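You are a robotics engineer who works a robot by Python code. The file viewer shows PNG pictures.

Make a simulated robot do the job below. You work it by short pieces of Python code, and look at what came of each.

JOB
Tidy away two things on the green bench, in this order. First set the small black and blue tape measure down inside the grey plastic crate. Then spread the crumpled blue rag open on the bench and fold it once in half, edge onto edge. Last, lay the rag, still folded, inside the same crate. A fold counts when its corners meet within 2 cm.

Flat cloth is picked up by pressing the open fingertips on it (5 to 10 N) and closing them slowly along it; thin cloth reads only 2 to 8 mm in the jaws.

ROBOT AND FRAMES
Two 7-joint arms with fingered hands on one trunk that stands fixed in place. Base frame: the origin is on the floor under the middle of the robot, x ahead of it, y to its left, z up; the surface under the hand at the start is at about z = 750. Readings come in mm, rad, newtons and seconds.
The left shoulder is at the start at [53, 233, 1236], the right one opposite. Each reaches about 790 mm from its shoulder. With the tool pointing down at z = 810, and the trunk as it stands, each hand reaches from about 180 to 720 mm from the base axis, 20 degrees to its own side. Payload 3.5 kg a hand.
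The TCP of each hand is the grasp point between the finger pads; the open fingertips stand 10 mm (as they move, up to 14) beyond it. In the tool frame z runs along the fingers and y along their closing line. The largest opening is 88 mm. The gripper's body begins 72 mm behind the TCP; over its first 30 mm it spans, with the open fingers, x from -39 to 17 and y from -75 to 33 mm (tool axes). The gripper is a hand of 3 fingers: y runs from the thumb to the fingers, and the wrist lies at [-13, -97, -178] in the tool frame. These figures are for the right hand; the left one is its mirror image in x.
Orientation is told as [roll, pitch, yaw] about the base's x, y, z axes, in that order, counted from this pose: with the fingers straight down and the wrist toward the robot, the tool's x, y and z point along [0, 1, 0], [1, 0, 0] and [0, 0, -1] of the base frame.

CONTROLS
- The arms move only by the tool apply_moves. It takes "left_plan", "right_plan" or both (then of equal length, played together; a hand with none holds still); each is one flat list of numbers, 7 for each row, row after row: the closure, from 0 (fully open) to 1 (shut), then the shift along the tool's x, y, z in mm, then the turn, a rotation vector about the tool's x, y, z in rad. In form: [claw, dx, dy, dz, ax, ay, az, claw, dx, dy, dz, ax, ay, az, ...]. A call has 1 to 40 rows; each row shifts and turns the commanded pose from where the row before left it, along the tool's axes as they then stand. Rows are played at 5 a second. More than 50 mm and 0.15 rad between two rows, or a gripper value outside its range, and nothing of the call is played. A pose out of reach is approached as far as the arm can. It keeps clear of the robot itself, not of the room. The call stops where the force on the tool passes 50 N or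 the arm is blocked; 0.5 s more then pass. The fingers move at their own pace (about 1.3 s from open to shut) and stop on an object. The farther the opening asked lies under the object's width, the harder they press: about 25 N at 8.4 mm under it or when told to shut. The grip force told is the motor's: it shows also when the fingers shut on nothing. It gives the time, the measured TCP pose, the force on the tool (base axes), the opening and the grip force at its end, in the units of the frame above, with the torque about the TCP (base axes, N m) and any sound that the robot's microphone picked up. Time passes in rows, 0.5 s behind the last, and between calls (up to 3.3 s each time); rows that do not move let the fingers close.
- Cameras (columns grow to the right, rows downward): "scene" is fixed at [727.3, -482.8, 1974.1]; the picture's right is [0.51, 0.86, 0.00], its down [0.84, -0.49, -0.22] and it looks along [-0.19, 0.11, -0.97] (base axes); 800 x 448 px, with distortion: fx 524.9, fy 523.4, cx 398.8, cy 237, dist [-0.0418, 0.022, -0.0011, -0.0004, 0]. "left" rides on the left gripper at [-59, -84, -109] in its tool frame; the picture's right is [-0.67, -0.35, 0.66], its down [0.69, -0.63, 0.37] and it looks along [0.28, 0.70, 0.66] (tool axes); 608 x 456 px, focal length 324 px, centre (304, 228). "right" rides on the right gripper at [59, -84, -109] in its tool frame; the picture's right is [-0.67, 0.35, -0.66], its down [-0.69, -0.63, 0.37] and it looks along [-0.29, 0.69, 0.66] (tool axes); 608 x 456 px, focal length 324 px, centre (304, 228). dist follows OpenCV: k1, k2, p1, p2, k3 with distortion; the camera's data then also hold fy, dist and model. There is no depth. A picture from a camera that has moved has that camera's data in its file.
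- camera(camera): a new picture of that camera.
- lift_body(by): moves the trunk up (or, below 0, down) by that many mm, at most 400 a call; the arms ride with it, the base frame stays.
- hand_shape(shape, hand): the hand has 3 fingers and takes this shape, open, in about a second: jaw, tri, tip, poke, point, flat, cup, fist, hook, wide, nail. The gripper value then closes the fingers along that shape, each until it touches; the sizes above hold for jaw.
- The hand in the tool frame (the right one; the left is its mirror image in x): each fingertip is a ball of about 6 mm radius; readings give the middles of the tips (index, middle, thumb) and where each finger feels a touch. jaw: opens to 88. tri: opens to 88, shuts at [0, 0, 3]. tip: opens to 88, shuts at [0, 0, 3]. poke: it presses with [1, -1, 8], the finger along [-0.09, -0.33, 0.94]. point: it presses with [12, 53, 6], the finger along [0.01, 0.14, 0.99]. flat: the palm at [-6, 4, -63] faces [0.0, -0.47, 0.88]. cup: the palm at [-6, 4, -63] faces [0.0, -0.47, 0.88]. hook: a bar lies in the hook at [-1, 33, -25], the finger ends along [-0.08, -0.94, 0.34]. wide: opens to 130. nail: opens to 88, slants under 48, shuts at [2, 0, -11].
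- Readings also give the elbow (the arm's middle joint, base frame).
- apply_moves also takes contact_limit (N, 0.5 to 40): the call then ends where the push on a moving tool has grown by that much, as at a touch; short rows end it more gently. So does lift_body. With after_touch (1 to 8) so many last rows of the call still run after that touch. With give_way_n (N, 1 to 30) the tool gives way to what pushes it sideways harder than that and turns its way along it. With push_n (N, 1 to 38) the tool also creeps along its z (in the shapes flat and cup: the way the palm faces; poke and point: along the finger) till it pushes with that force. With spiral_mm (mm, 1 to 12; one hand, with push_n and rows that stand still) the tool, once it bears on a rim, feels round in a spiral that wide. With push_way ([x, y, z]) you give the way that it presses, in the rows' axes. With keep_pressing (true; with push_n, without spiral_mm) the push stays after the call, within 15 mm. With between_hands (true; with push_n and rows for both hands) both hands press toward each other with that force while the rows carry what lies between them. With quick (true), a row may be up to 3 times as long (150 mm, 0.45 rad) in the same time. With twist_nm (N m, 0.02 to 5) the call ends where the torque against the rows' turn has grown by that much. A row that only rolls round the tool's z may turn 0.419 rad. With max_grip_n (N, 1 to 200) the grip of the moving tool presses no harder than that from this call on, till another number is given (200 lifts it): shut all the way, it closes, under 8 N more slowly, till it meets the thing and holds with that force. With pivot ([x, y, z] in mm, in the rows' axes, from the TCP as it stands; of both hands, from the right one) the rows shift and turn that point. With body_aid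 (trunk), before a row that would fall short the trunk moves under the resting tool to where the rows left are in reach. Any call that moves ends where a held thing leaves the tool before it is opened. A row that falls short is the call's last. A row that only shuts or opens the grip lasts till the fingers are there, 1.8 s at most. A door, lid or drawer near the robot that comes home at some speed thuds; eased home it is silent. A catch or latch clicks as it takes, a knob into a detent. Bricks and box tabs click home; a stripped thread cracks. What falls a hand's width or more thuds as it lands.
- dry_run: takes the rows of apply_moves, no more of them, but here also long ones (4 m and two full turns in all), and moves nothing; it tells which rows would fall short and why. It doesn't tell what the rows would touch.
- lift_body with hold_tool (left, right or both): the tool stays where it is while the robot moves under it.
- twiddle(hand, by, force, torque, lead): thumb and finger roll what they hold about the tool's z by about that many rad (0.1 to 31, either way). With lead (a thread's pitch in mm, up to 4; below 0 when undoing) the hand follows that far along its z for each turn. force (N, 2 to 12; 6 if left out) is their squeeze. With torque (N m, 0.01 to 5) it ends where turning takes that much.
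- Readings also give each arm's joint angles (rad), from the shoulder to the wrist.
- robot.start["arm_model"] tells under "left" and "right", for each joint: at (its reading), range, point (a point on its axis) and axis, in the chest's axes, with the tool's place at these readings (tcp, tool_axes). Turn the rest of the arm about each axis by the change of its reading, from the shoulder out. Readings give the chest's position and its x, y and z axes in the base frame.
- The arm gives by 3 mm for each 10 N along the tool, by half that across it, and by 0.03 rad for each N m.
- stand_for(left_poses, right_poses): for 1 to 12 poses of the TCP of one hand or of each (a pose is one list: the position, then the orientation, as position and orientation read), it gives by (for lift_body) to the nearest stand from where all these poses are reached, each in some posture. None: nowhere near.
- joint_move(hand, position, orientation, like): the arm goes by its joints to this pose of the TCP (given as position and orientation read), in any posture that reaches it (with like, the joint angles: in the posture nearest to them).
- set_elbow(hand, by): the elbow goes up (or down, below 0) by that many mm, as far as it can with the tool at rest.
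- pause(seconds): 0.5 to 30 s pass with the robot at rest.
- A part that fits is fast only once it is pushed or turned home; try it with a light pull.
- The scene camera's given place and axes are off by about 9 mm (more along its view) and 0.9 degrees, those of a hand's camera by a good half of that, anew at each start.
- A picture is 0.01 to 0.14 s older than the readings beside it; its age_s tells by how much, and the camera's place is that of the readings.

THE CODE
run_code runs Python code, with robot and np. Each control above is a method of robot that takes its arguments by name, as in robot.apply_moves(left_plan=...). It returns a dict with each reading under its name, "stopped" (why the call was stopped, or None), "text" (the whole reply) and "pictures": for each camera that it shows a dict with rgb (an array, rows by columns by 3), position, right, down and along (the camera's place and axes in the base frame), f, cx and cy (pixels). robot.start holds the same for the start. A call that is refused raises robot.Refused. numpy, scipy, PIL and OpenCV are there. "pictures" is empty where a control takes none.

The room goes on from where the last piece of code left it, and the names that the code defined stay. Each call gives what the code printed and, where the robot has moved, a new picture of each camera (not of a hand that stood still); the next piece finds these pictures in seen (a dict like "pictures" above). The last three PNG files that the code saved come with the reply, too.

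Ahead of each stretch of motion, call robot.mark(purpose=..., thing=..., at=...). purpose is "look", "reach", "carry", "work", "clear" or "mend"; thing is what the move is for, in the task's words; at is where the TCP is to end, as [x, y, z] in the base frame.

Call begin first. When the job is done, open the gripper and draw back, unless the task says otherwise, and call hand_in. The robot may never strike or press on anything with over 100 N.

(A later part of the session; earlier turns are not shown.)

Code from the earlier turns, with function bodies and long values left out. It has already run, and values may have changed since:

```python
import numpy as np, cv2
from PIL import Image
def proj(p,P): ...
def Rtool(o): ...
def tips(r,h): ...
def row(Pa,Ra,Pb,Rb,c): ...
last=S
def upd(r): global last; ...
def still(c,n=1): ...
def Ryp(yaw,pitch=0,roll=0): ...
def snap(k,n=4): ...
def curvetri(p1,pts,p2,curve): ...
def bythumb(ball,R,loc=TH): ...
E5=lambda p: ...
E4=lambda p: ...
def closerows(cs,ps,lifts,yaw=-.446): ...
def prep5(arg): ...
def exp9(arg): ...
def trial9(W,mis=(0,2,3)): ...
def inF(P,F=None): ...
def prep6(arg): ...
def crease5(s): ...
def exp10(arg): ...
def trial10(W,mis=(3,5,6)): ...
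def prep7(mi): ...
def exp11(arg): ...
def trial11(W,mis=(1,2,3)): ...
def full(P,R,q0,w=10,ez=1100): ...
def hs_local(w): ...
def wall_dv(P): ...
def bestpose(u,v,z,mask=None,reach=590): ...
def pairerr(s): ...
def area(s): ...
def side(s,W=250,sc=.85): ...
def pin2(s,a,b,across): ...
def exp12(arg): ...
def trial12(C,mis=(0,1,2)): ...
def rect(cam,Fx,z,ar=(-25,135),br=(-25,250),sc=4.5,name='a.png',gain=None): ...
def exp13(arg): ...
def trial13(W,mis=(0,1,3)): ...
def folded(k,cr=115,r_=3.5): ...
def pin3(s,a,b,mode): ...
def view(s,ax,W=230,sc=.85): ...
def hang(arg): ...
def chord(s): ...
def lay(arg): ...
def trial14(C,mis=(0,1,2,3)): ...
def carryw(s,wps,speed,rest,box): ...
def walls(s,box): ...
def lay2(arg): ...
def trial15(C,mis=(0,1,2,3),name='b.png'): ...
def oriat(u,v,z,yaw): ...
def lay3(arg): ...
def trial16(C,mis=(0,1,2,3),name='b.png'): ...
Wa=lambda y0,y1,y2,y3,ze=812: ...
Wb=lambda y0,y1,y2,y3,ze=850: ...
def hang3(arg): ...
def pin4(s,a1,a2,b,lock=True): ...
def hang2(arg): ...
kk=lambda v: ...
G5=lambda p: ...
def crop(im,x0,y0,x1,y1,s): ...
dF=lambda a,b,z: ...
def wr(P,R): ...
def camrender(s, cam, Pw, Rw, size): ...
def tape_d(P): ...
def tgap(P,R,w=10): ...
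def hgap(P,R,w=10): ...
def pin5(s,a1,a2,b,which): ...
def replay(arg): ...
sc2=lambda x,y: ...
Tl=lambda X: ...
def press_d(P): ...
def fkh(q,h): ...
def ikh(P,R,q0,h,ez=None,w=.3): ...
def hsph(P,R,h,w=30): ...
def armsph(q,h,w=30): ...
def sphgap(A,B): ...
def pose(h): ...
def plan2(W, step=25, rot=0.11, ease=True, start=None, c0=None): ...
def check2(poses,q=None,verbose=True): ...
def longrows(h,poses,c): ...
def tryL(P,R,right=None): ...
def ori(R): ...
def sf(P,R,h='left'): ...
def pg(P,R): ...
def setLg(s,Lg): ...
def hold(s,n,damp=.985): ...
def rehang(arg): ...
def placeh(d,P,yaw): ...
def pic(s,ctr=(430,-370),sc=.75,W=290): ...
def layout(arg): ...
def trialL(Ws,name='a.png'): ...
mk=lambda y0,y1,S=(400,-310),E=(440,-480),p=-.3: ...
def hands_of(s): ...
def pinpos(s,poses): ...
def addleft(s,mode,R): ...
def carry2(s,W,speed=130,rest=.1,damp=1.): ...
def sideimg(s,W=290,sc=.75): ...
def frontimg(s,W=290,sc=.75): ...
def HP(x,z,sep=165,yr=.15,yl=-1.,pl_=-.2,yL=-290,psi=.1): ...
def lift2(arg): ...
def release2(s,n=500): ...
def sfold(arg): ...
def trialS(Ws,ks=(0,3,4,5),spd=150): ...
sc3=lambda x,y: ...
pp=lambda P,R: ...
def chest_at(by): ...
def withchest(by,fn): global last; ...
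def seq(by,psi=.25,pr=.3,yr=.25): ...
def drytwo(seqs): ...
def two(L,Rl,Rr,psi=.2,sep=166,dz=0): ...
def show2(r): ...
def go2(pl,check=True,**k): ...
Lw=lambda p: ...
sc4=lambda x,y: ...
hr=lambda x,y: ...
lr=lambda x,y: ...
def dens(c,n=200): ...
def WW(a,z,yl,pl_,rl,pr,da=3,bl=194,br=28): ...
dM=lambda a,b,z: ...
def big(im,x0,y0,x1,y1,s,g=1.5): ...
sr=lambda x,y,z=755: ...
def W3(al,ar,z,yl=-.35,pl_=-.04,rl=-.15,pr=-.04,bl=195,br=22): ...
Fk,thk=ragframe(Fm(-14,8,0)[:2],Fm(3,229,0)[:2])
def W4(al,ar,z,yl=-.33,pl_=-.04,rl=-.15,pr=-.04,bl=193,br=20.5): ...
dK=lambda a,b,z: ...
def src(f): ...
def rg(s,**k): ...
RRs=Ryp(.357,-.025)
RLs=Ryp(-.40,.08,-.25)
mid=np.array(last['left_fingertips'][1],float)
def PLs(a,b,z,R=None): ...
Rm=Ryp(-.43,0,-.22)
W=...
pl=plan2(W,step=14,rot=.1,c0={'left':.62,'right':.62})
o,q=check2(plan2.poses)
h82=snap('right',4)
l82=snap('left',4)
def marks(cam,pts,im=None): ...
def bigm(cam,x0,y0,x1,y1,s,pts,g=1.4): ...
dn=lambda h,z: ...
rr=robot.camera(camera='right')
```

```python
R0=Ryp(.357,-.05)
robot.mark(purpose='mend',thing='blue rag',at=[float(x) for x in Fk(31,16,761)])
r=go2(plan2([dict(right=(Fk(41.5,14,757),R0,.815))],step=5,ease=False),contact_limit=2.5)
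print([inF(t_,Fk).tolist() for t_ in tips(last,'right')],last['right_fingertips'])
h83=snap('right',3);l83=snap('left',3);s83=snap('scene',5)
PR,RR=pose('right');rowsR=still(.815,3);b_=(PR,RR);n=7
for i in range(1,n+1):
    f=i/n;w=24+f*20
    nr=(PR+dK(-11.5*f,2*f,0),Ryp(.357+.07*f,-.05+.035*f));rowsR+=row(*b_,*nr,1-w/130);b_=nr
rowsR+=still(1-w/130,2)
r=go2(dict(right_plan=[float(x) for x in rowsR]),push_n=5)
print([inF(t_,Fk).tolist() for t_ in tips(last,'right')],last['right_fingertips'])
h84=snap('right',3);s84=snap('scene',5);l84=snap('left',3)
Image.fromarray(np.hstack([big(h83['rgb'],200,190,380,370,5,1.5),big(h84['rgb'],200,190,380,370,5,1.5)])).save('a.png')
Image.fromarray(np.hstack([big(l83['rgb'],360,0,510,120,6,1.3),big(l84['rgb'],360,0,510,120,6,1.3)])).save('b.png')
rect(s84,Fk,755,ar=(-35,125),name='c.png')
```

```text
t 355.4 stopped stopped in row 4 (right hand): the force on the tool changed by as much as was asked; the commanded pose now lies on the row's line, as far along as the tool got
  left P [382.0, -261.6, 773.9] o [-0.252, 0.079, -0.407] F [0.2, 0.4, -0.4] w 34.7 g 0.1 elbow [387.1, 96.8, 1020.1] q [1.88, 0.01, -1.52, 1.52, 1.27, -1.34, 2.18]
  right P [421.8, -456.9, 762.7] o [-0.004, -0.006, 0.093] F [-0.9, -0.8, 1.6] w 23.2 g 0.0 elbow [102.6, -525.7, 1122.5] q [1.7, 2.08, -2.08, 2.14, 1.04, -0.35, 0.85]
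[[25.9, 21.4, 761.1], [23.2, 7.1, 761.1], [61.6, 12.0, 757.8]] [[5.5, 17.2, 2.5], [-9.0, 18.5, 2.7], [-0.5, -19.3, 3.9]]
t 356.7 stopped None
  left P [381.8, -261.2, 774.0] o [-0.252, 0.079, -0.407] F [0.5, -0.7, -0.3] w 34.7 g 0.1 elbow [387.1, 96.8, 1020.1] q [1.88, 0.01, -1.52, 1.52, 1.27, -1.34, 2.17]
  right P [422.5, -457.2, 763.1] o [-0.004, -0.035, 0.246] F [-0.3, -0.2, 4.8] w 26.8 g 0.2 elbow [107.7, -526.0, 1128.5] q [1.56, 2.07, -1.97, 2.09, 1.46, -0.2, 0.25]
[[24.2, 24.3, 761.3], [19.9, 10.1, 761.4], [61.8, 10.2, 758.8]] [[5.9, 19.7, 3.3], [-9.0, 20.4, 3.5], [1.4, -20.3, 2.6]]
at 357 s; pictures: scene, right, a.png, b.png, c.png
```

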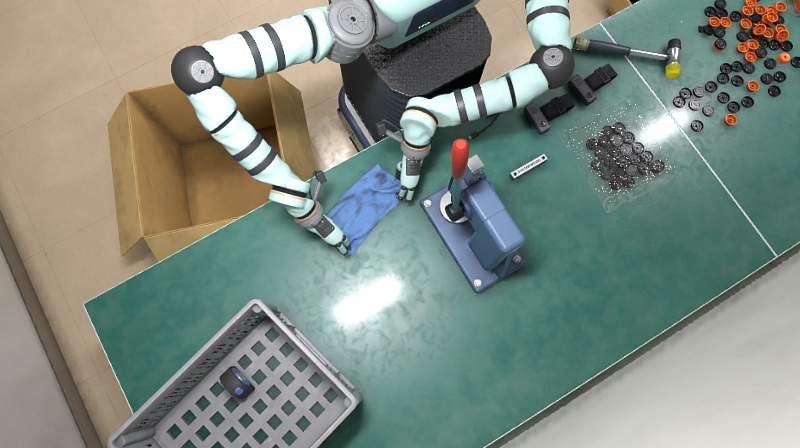

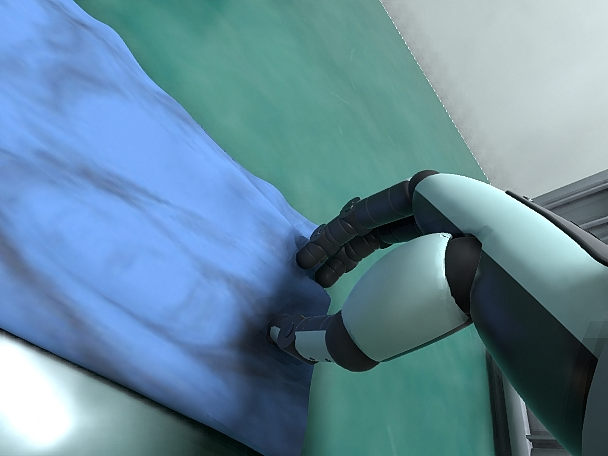

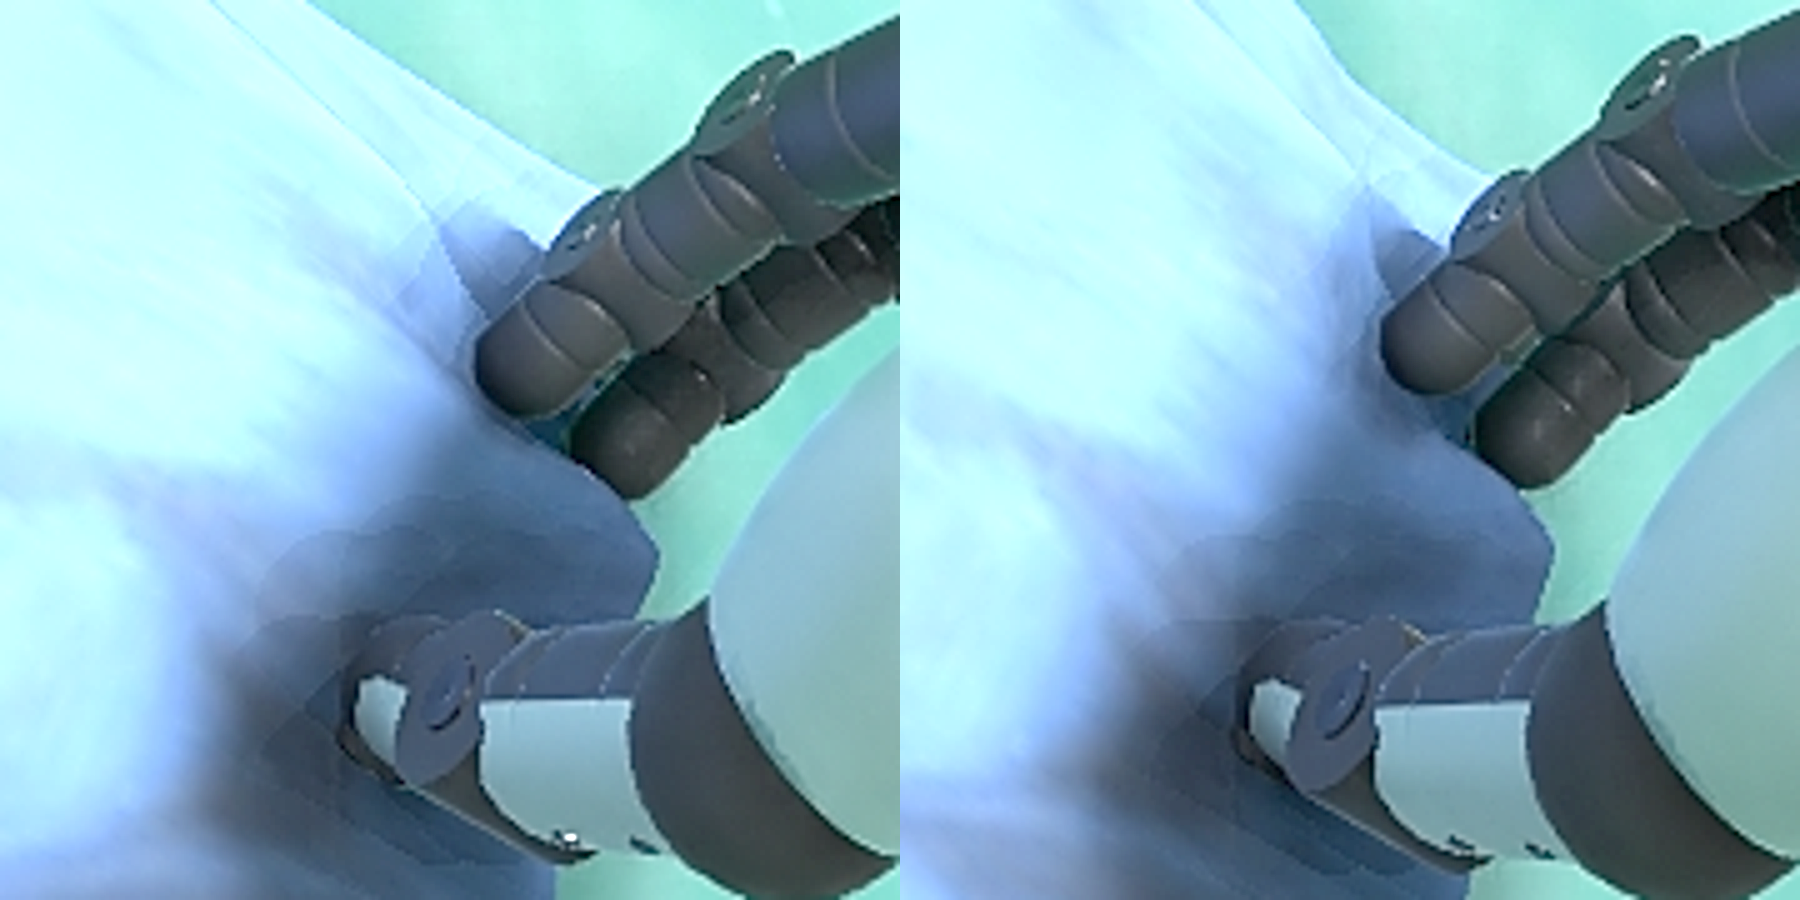

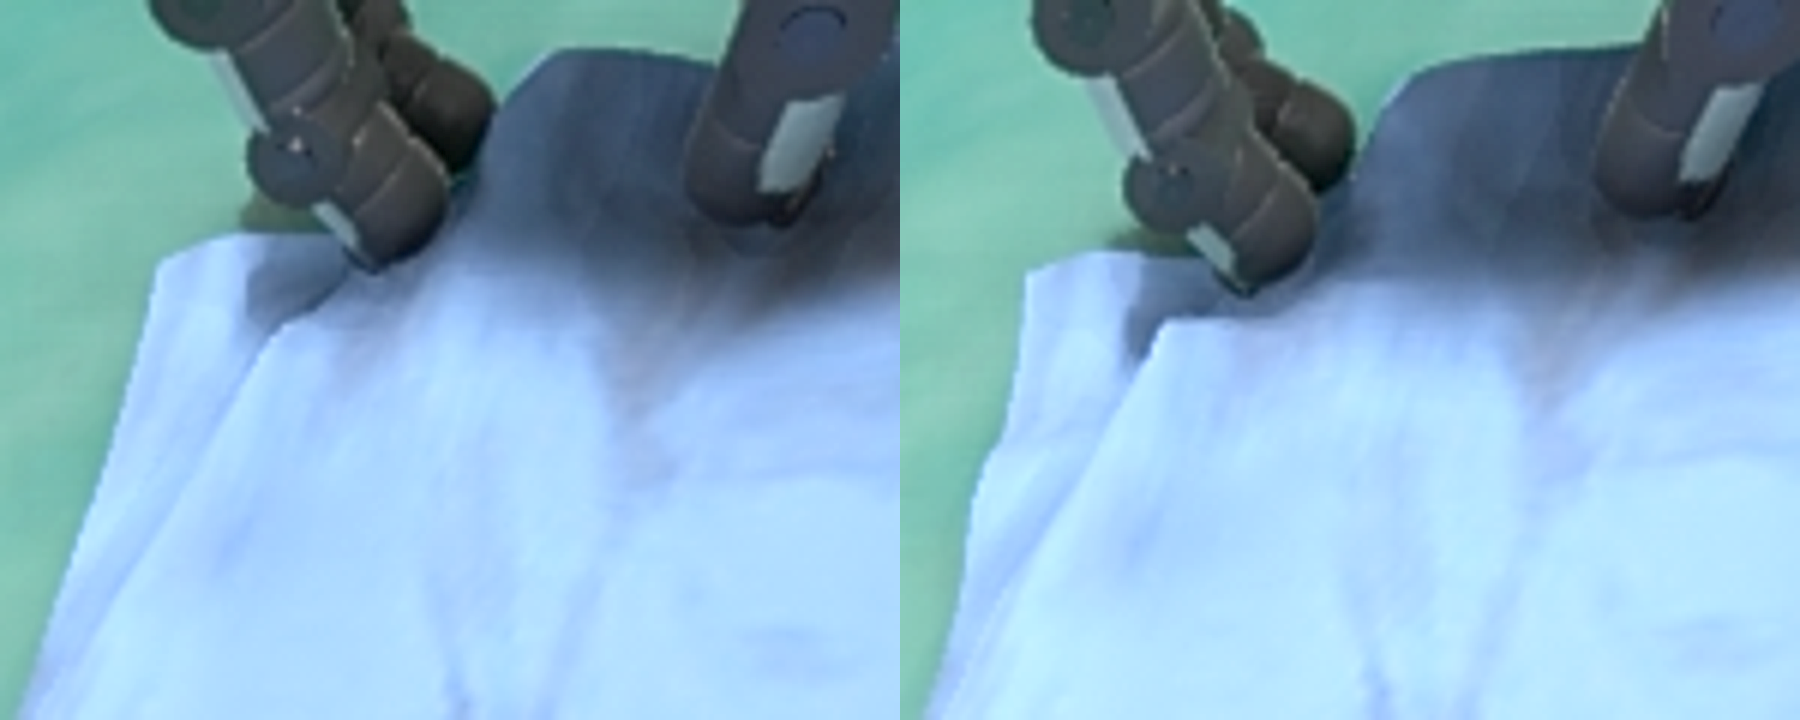

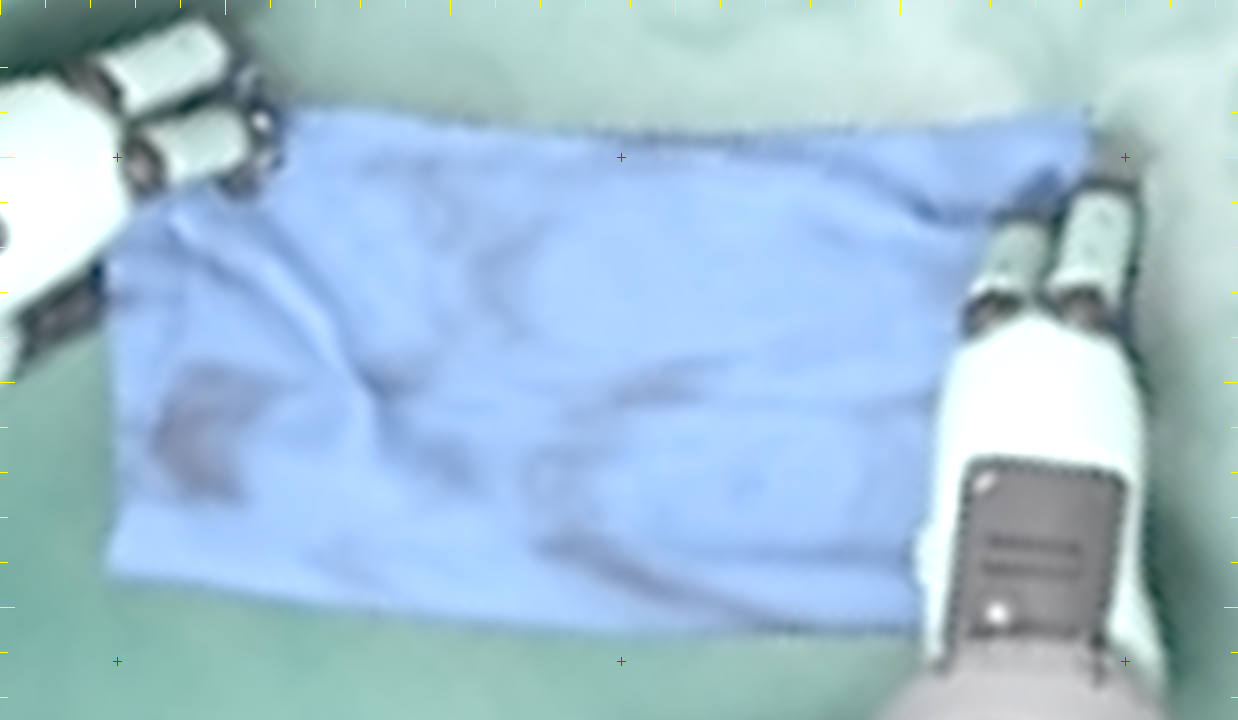

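```python
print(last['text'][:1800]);src(Rtool)
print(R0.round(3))
```

```text
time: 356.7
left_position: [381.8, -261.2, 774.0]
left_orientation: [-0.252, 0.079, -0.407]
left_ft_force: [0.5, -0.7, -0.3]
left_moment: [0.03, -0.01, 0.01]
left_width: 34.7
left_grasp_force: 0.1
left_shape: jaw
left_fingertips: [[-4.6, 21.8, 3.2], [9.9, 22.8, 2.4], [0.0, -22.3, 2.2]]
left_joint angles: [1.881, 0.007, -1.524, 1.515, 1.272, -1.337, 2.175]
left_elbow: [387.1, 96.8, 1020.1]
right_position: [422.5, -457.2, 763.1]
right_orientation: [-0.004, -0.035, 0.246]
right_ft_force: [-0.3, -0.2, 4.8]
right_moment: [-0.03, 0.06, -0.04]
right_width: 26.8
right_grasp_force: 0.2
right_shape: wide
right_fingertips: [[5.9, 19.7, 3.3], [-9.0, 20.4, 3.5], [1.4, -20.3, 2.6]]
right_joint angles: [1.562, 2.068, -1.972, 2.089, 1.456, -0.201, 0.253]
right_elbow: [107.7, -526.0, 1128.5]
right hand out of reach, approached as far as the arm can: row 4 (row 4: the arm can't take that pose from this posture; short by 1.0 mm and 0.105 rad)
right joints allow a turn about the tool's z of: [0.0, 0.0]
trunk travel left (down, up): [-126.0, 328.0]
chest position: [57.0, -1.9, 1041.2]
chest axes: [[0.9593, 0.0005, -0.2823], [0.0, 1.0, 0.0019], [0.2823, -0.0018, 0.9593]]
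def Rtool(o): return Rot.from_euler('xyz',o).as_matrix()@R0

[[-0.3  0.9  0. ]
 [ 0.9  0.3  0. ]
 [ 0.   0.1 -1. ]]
at 357 s; pictures: none, as the robot has not moved
```

```python
R0=np.array([[0,1,0],[1,0,0],[0,0,-1.]]).T;upd(last)
print(inF(pose('right')[0],Fk),[inF(t_,Fk).tolist() for t_ in tips(last,'right')],[inF(t_,Fk).tolist() for t_ in tips(last,'left')])
PR,RR=pose('right');rowsR=still(.79,2);b_=(PR,RR);n=7
for i in range(1,n+1):
    f=i/n;w=27+f*21
    nr=(PR+dK(-11.5*f,1.5*f,0),Ryp(.246+.10*f,-.035+.02*f));rowsR+=row(*b_,*nr,1-w/130);b_=nr
rowsR+=still(1-w/130,2)
print(robot.dry_run(right_plan=[float(x) for x in rowsR])['text'][:400])
s84=snap('scene',12)
Image.fromarray(rect(s84,Fk,755,ar=(-25,75),br=(-15,85),sc=9,name=None)).save('a.png')
```

```text
[ 42.1  13.8 763.1] [[21.7, 17.5, 760.5], [22.7, 2.6, 760.4], [62.0, 17.4, 759.8]] [[-0.2, 193.0, 770.3], [-10.6, 202.7, 767.4], [28.3, 226.8, 773.6]]
every row is in reach
right fingertips at the last pose, as now bent (base frame): [[450.0, -440.0, 758.0], [455.0, -453.0, 758.0], [414.0, -457.0, 757.0]]
at 357 s; pictures: scene, a.png
```

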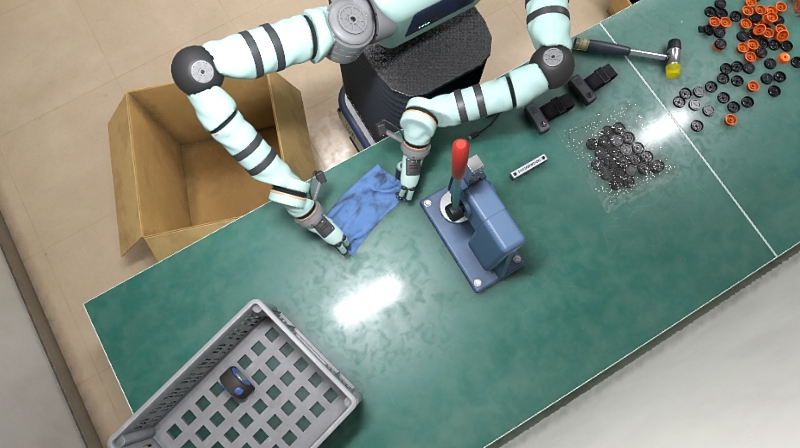

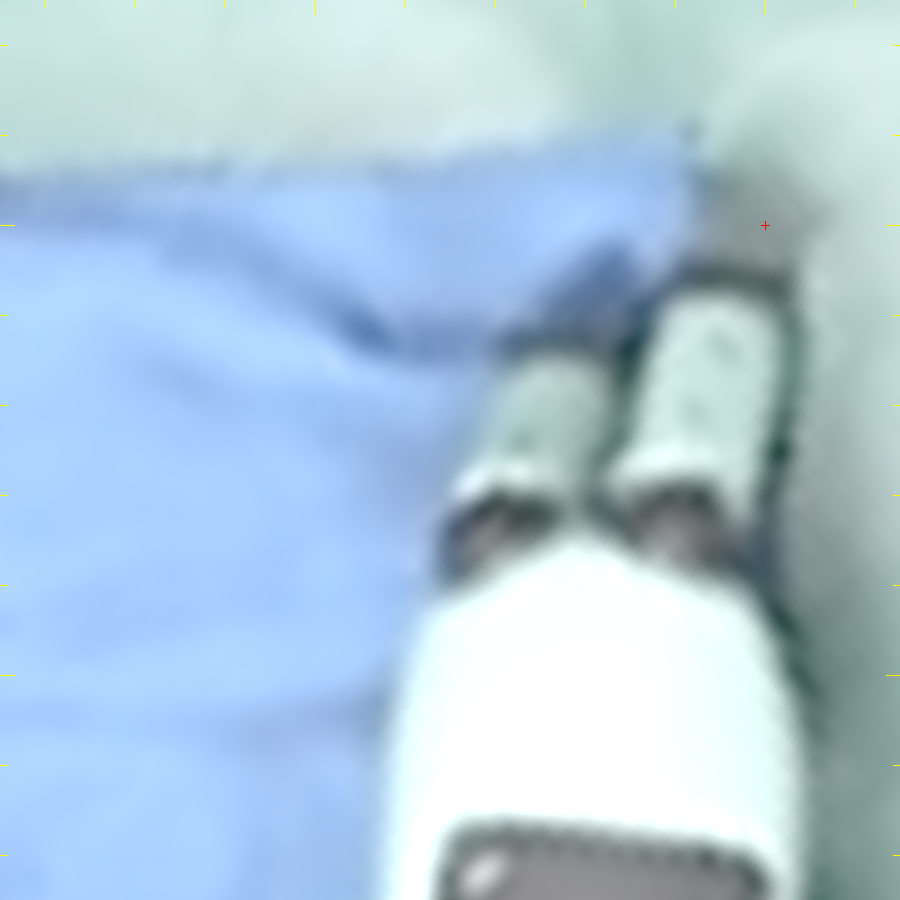

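```python
robot.mark(purpose='mend',thing='blue rag',at=[float(x) for x in b_[0]])
r=go2(dict(right_plan=[float(x) for x in rowsR]),push_n=5)
print([inF(t_,Fk).tolist() for t_ in tips(last,'right')],last['right_fingertips'])
h85=snap('right',3);s85=snap('scene',8);l85=snap('left',3)
Image.fromarray(np.hstack([big(h85['rgb'],200,190,380,370,5,1.5),rect(s85,Fk,755,ar=(-35,65),br=(-15,85),sc=9,name=None)])).save('a.png')
Image.fromarray(np.hstack([big(l84['rgb'],340,0,490,120,6,1.3),big(l85['rgb'],340,0,490,120,6,1.3)])).save('b.png')
rect(s85,Fk,755,ar=(-35,125),name='c.png')
```

```text
t 359.5 stopped None
  left P [381.7, -261.3, 774.2] o [-0.252, 0.079, -0.407] F [-0.2, 0.0, -0.3] w 34.7 g 0.0 elbow [387.1, 96.8, 1020.1] q [1.88, 0.01, -1.52, 1.52, 1.27, -1.34, 2.18]
  right P [431.9, -452.0, 760.0] o [-0.005, -0.008, 0.348] F [0.2, -1.0, 5.1] w 48.8 g 0.1 elbow [125.0, -525.6, 1121.7] q [1.58, 2.02, -1.96, 2.03, 1.86, -0.26, -0.17]
[[2.6, 20.6, 756.6], [1.4, 6.8, 757.6], [65.4, 15.6, 757.2]] [[5.5, 28.8, 3.6], [-8.3, 30.1, 2.7], [-0.1, -34.0, 2.5]]
at 360 s; pictures: scene, right, a.png, b.png, c.png
```

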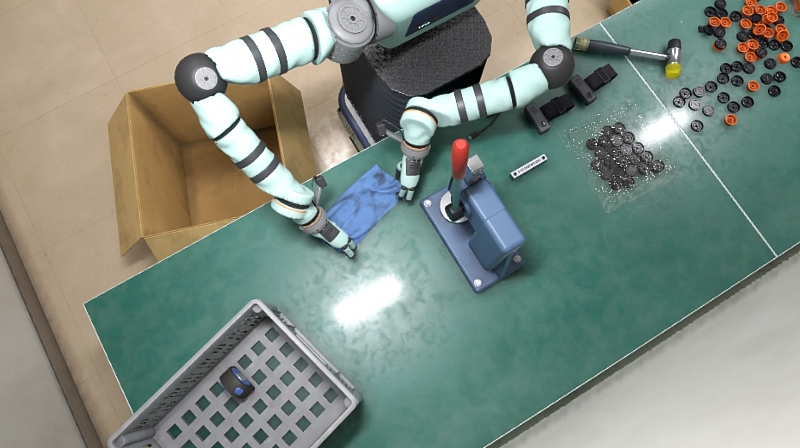

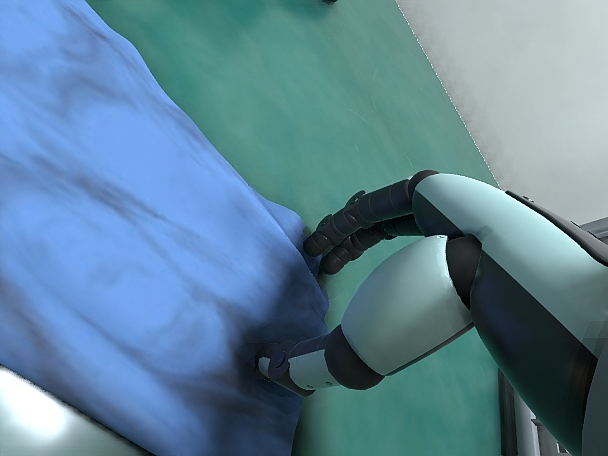

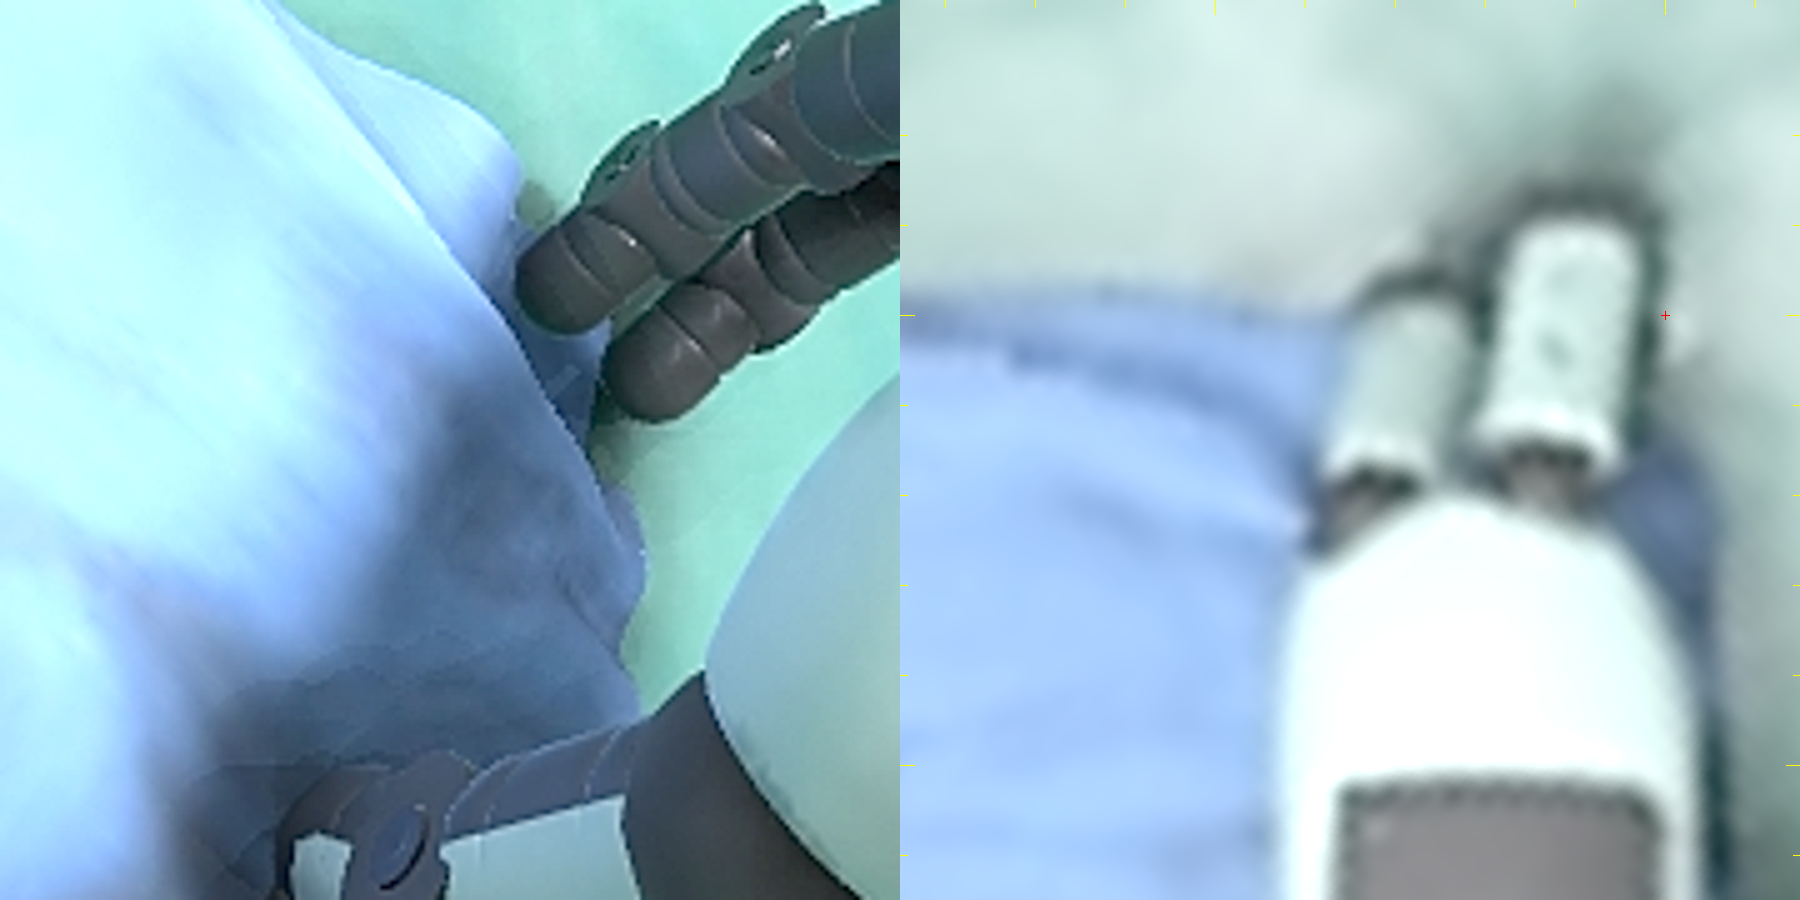

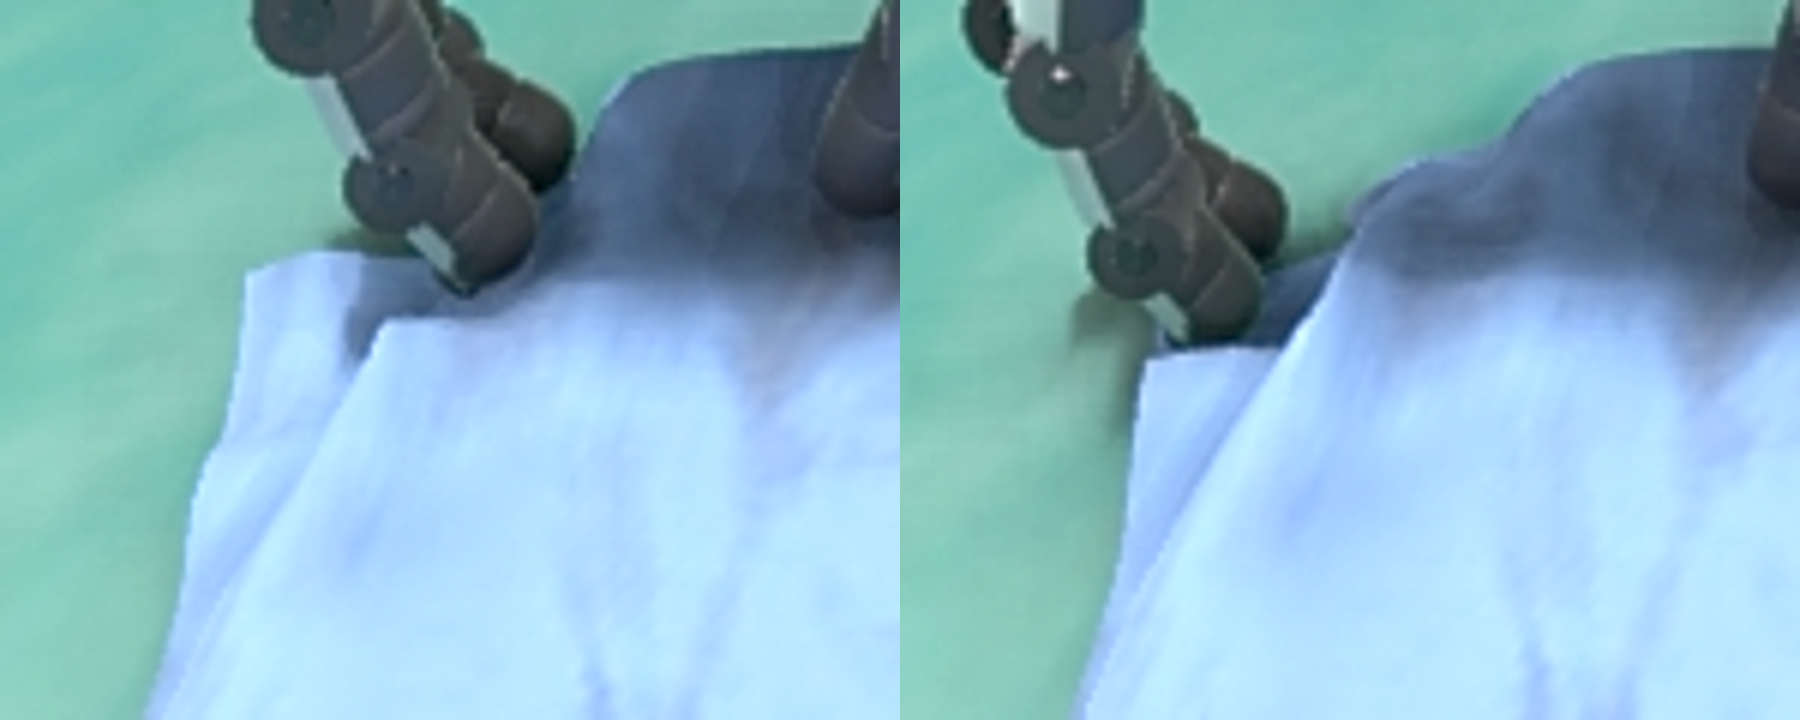

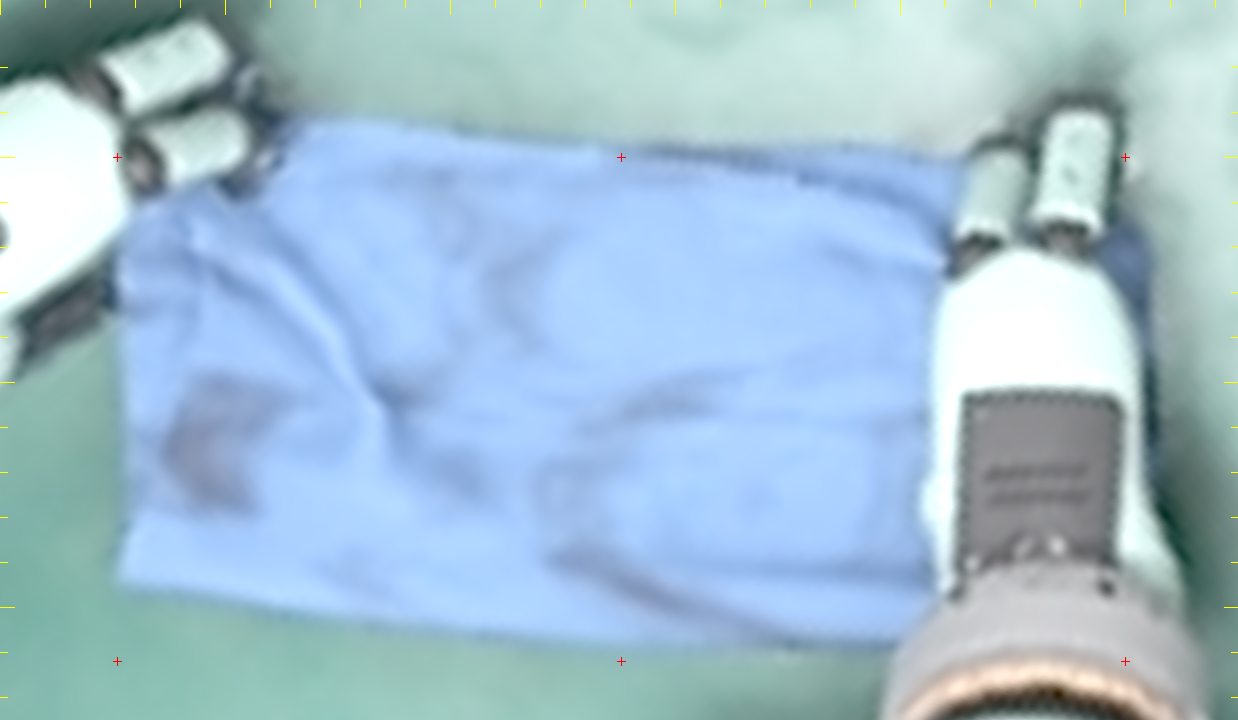

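```python
PR,RR=pose('right');th_=tips(last,'right')[2];tt=np.array(last['right_fingertips'][2]);cR=1-48/130
rowsR=still(cR,1);b_=(PR,RR)
for i in range(1,6):
    Rn=Ryp(.348-.032*i,-.005,-.005);nr=(th_-Rn@tt,Rn);rowsR+=row(*b_,*nr,cR);b_=nr
rowsR+=still(cR,1)
robot.mark(purpose='mend',thing='blue rag',at=[float(x) for x in b_[0]])
r=go2(dict(right_plan=[float(x) for x in rowsR]),push_n=4)
print([inF(t_,Fk).tolist() for t_ in tips(last,'right')])
h86=snap('right',3);s86=snap('scene',8);l86=snap('left',3)
Image.fromarray(np.hstack([big(h86['rgb'],200,190,380,370,5,1.5),rect(s86,Fk,755,ar=(-35,65),br=(-15,85),sc=9,name=None)])).save('a.png')
Image.fromarray(np.hstack([big(l85['rgb'],340,0,490,120,6,1.3),big(l86['rgb'],340,0,490,120,6,1.3)])).save('b.png')
```

```text
t 361.1 stopped None
  left P [382.0, -261.3, 774.1] o [-0.252, 0.079, -0.407] F [-0.6, 0.6, -0.5] w 34.7 g 0.1 elbow [387.1, 96.8, 1020.1] q [1.88, 0.01, -1.52, 1.52, 1.27, -1.34, 2.17]
  right P [434.7, -457.3, 760.6] o [-0.003, -0.004, 0.191] F [-1.6, 0.4, 3.7] w 32.8 g 0.6 elbow [122.6, -526.3, 1122.8] q [1.55, 2.03, -1.93, 2.08, 1.31, -0.28, 0.51]
[[9.4, 10.3, 757.7], [10.2, -3.8, 757.7], [54.4, 12.7, 758.2]]
at 361 s; pictures: scene, right, a.png, b.png
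```

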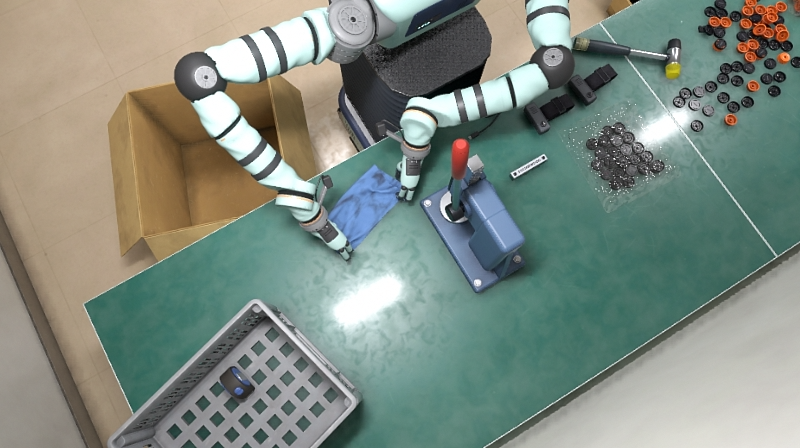

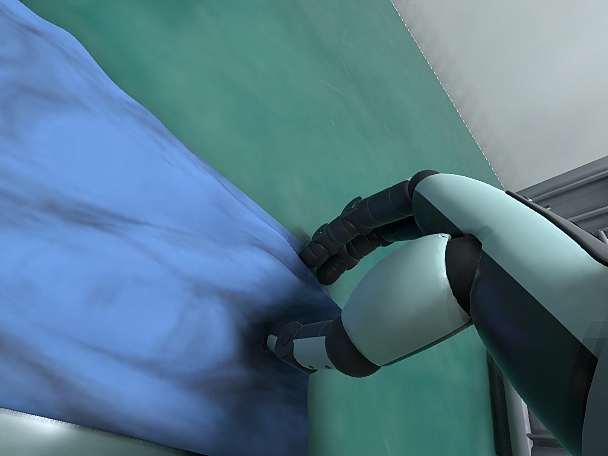

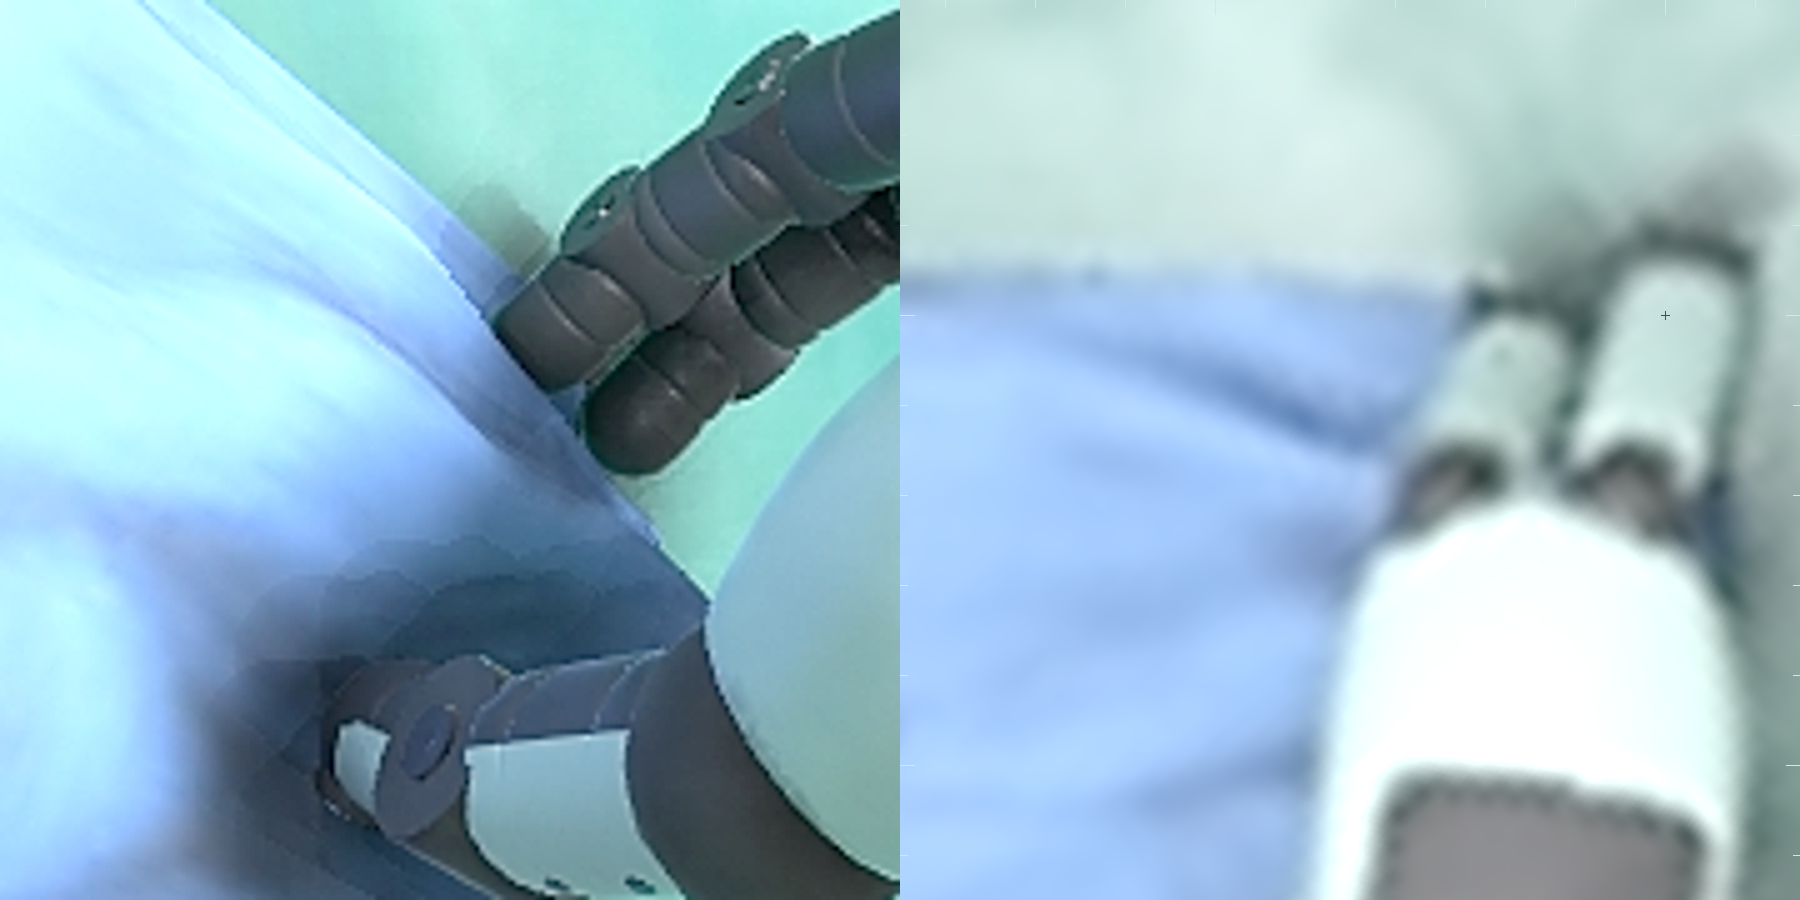

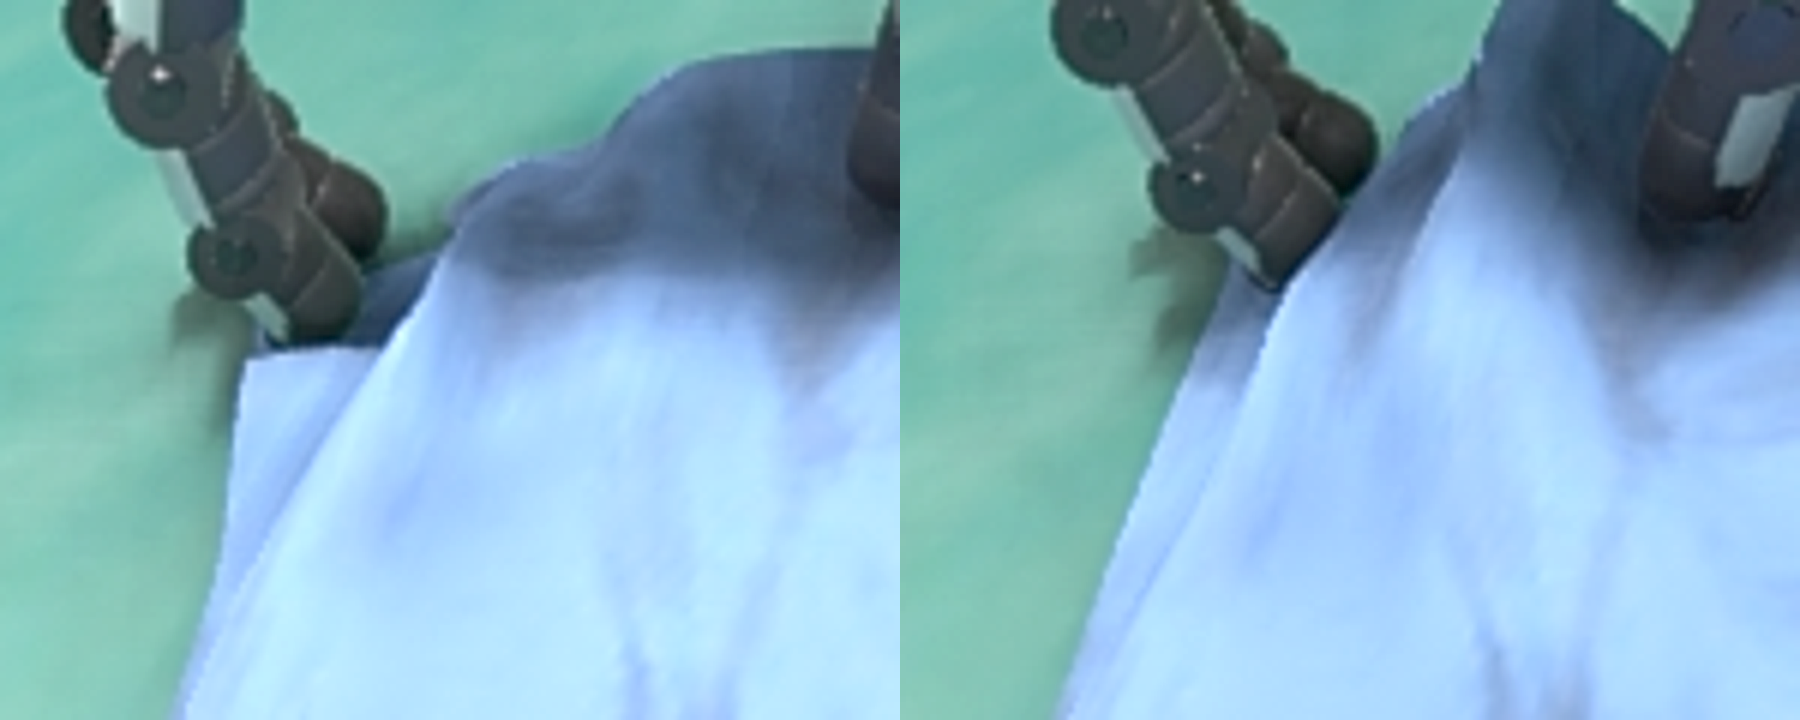

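```python
l86=snap('left',8)
Image.fromarray(bigm(l86,260,230,380,370,7,dn('left',754))).save('a.png')
Image.fromarray(rect(l86,Fk,754,ar=(-35,65),br=(150,250),sc=9,name=None)).save('b.png')
print(dn('left',754))
```

```text
[array([ 399.7, -274.7,  754. ]), array([ 406.1, -261.9,  754. ]), array([ 361.2, -252.9,  754. ])]
at 361 s; pictures: a.png, b.png
```

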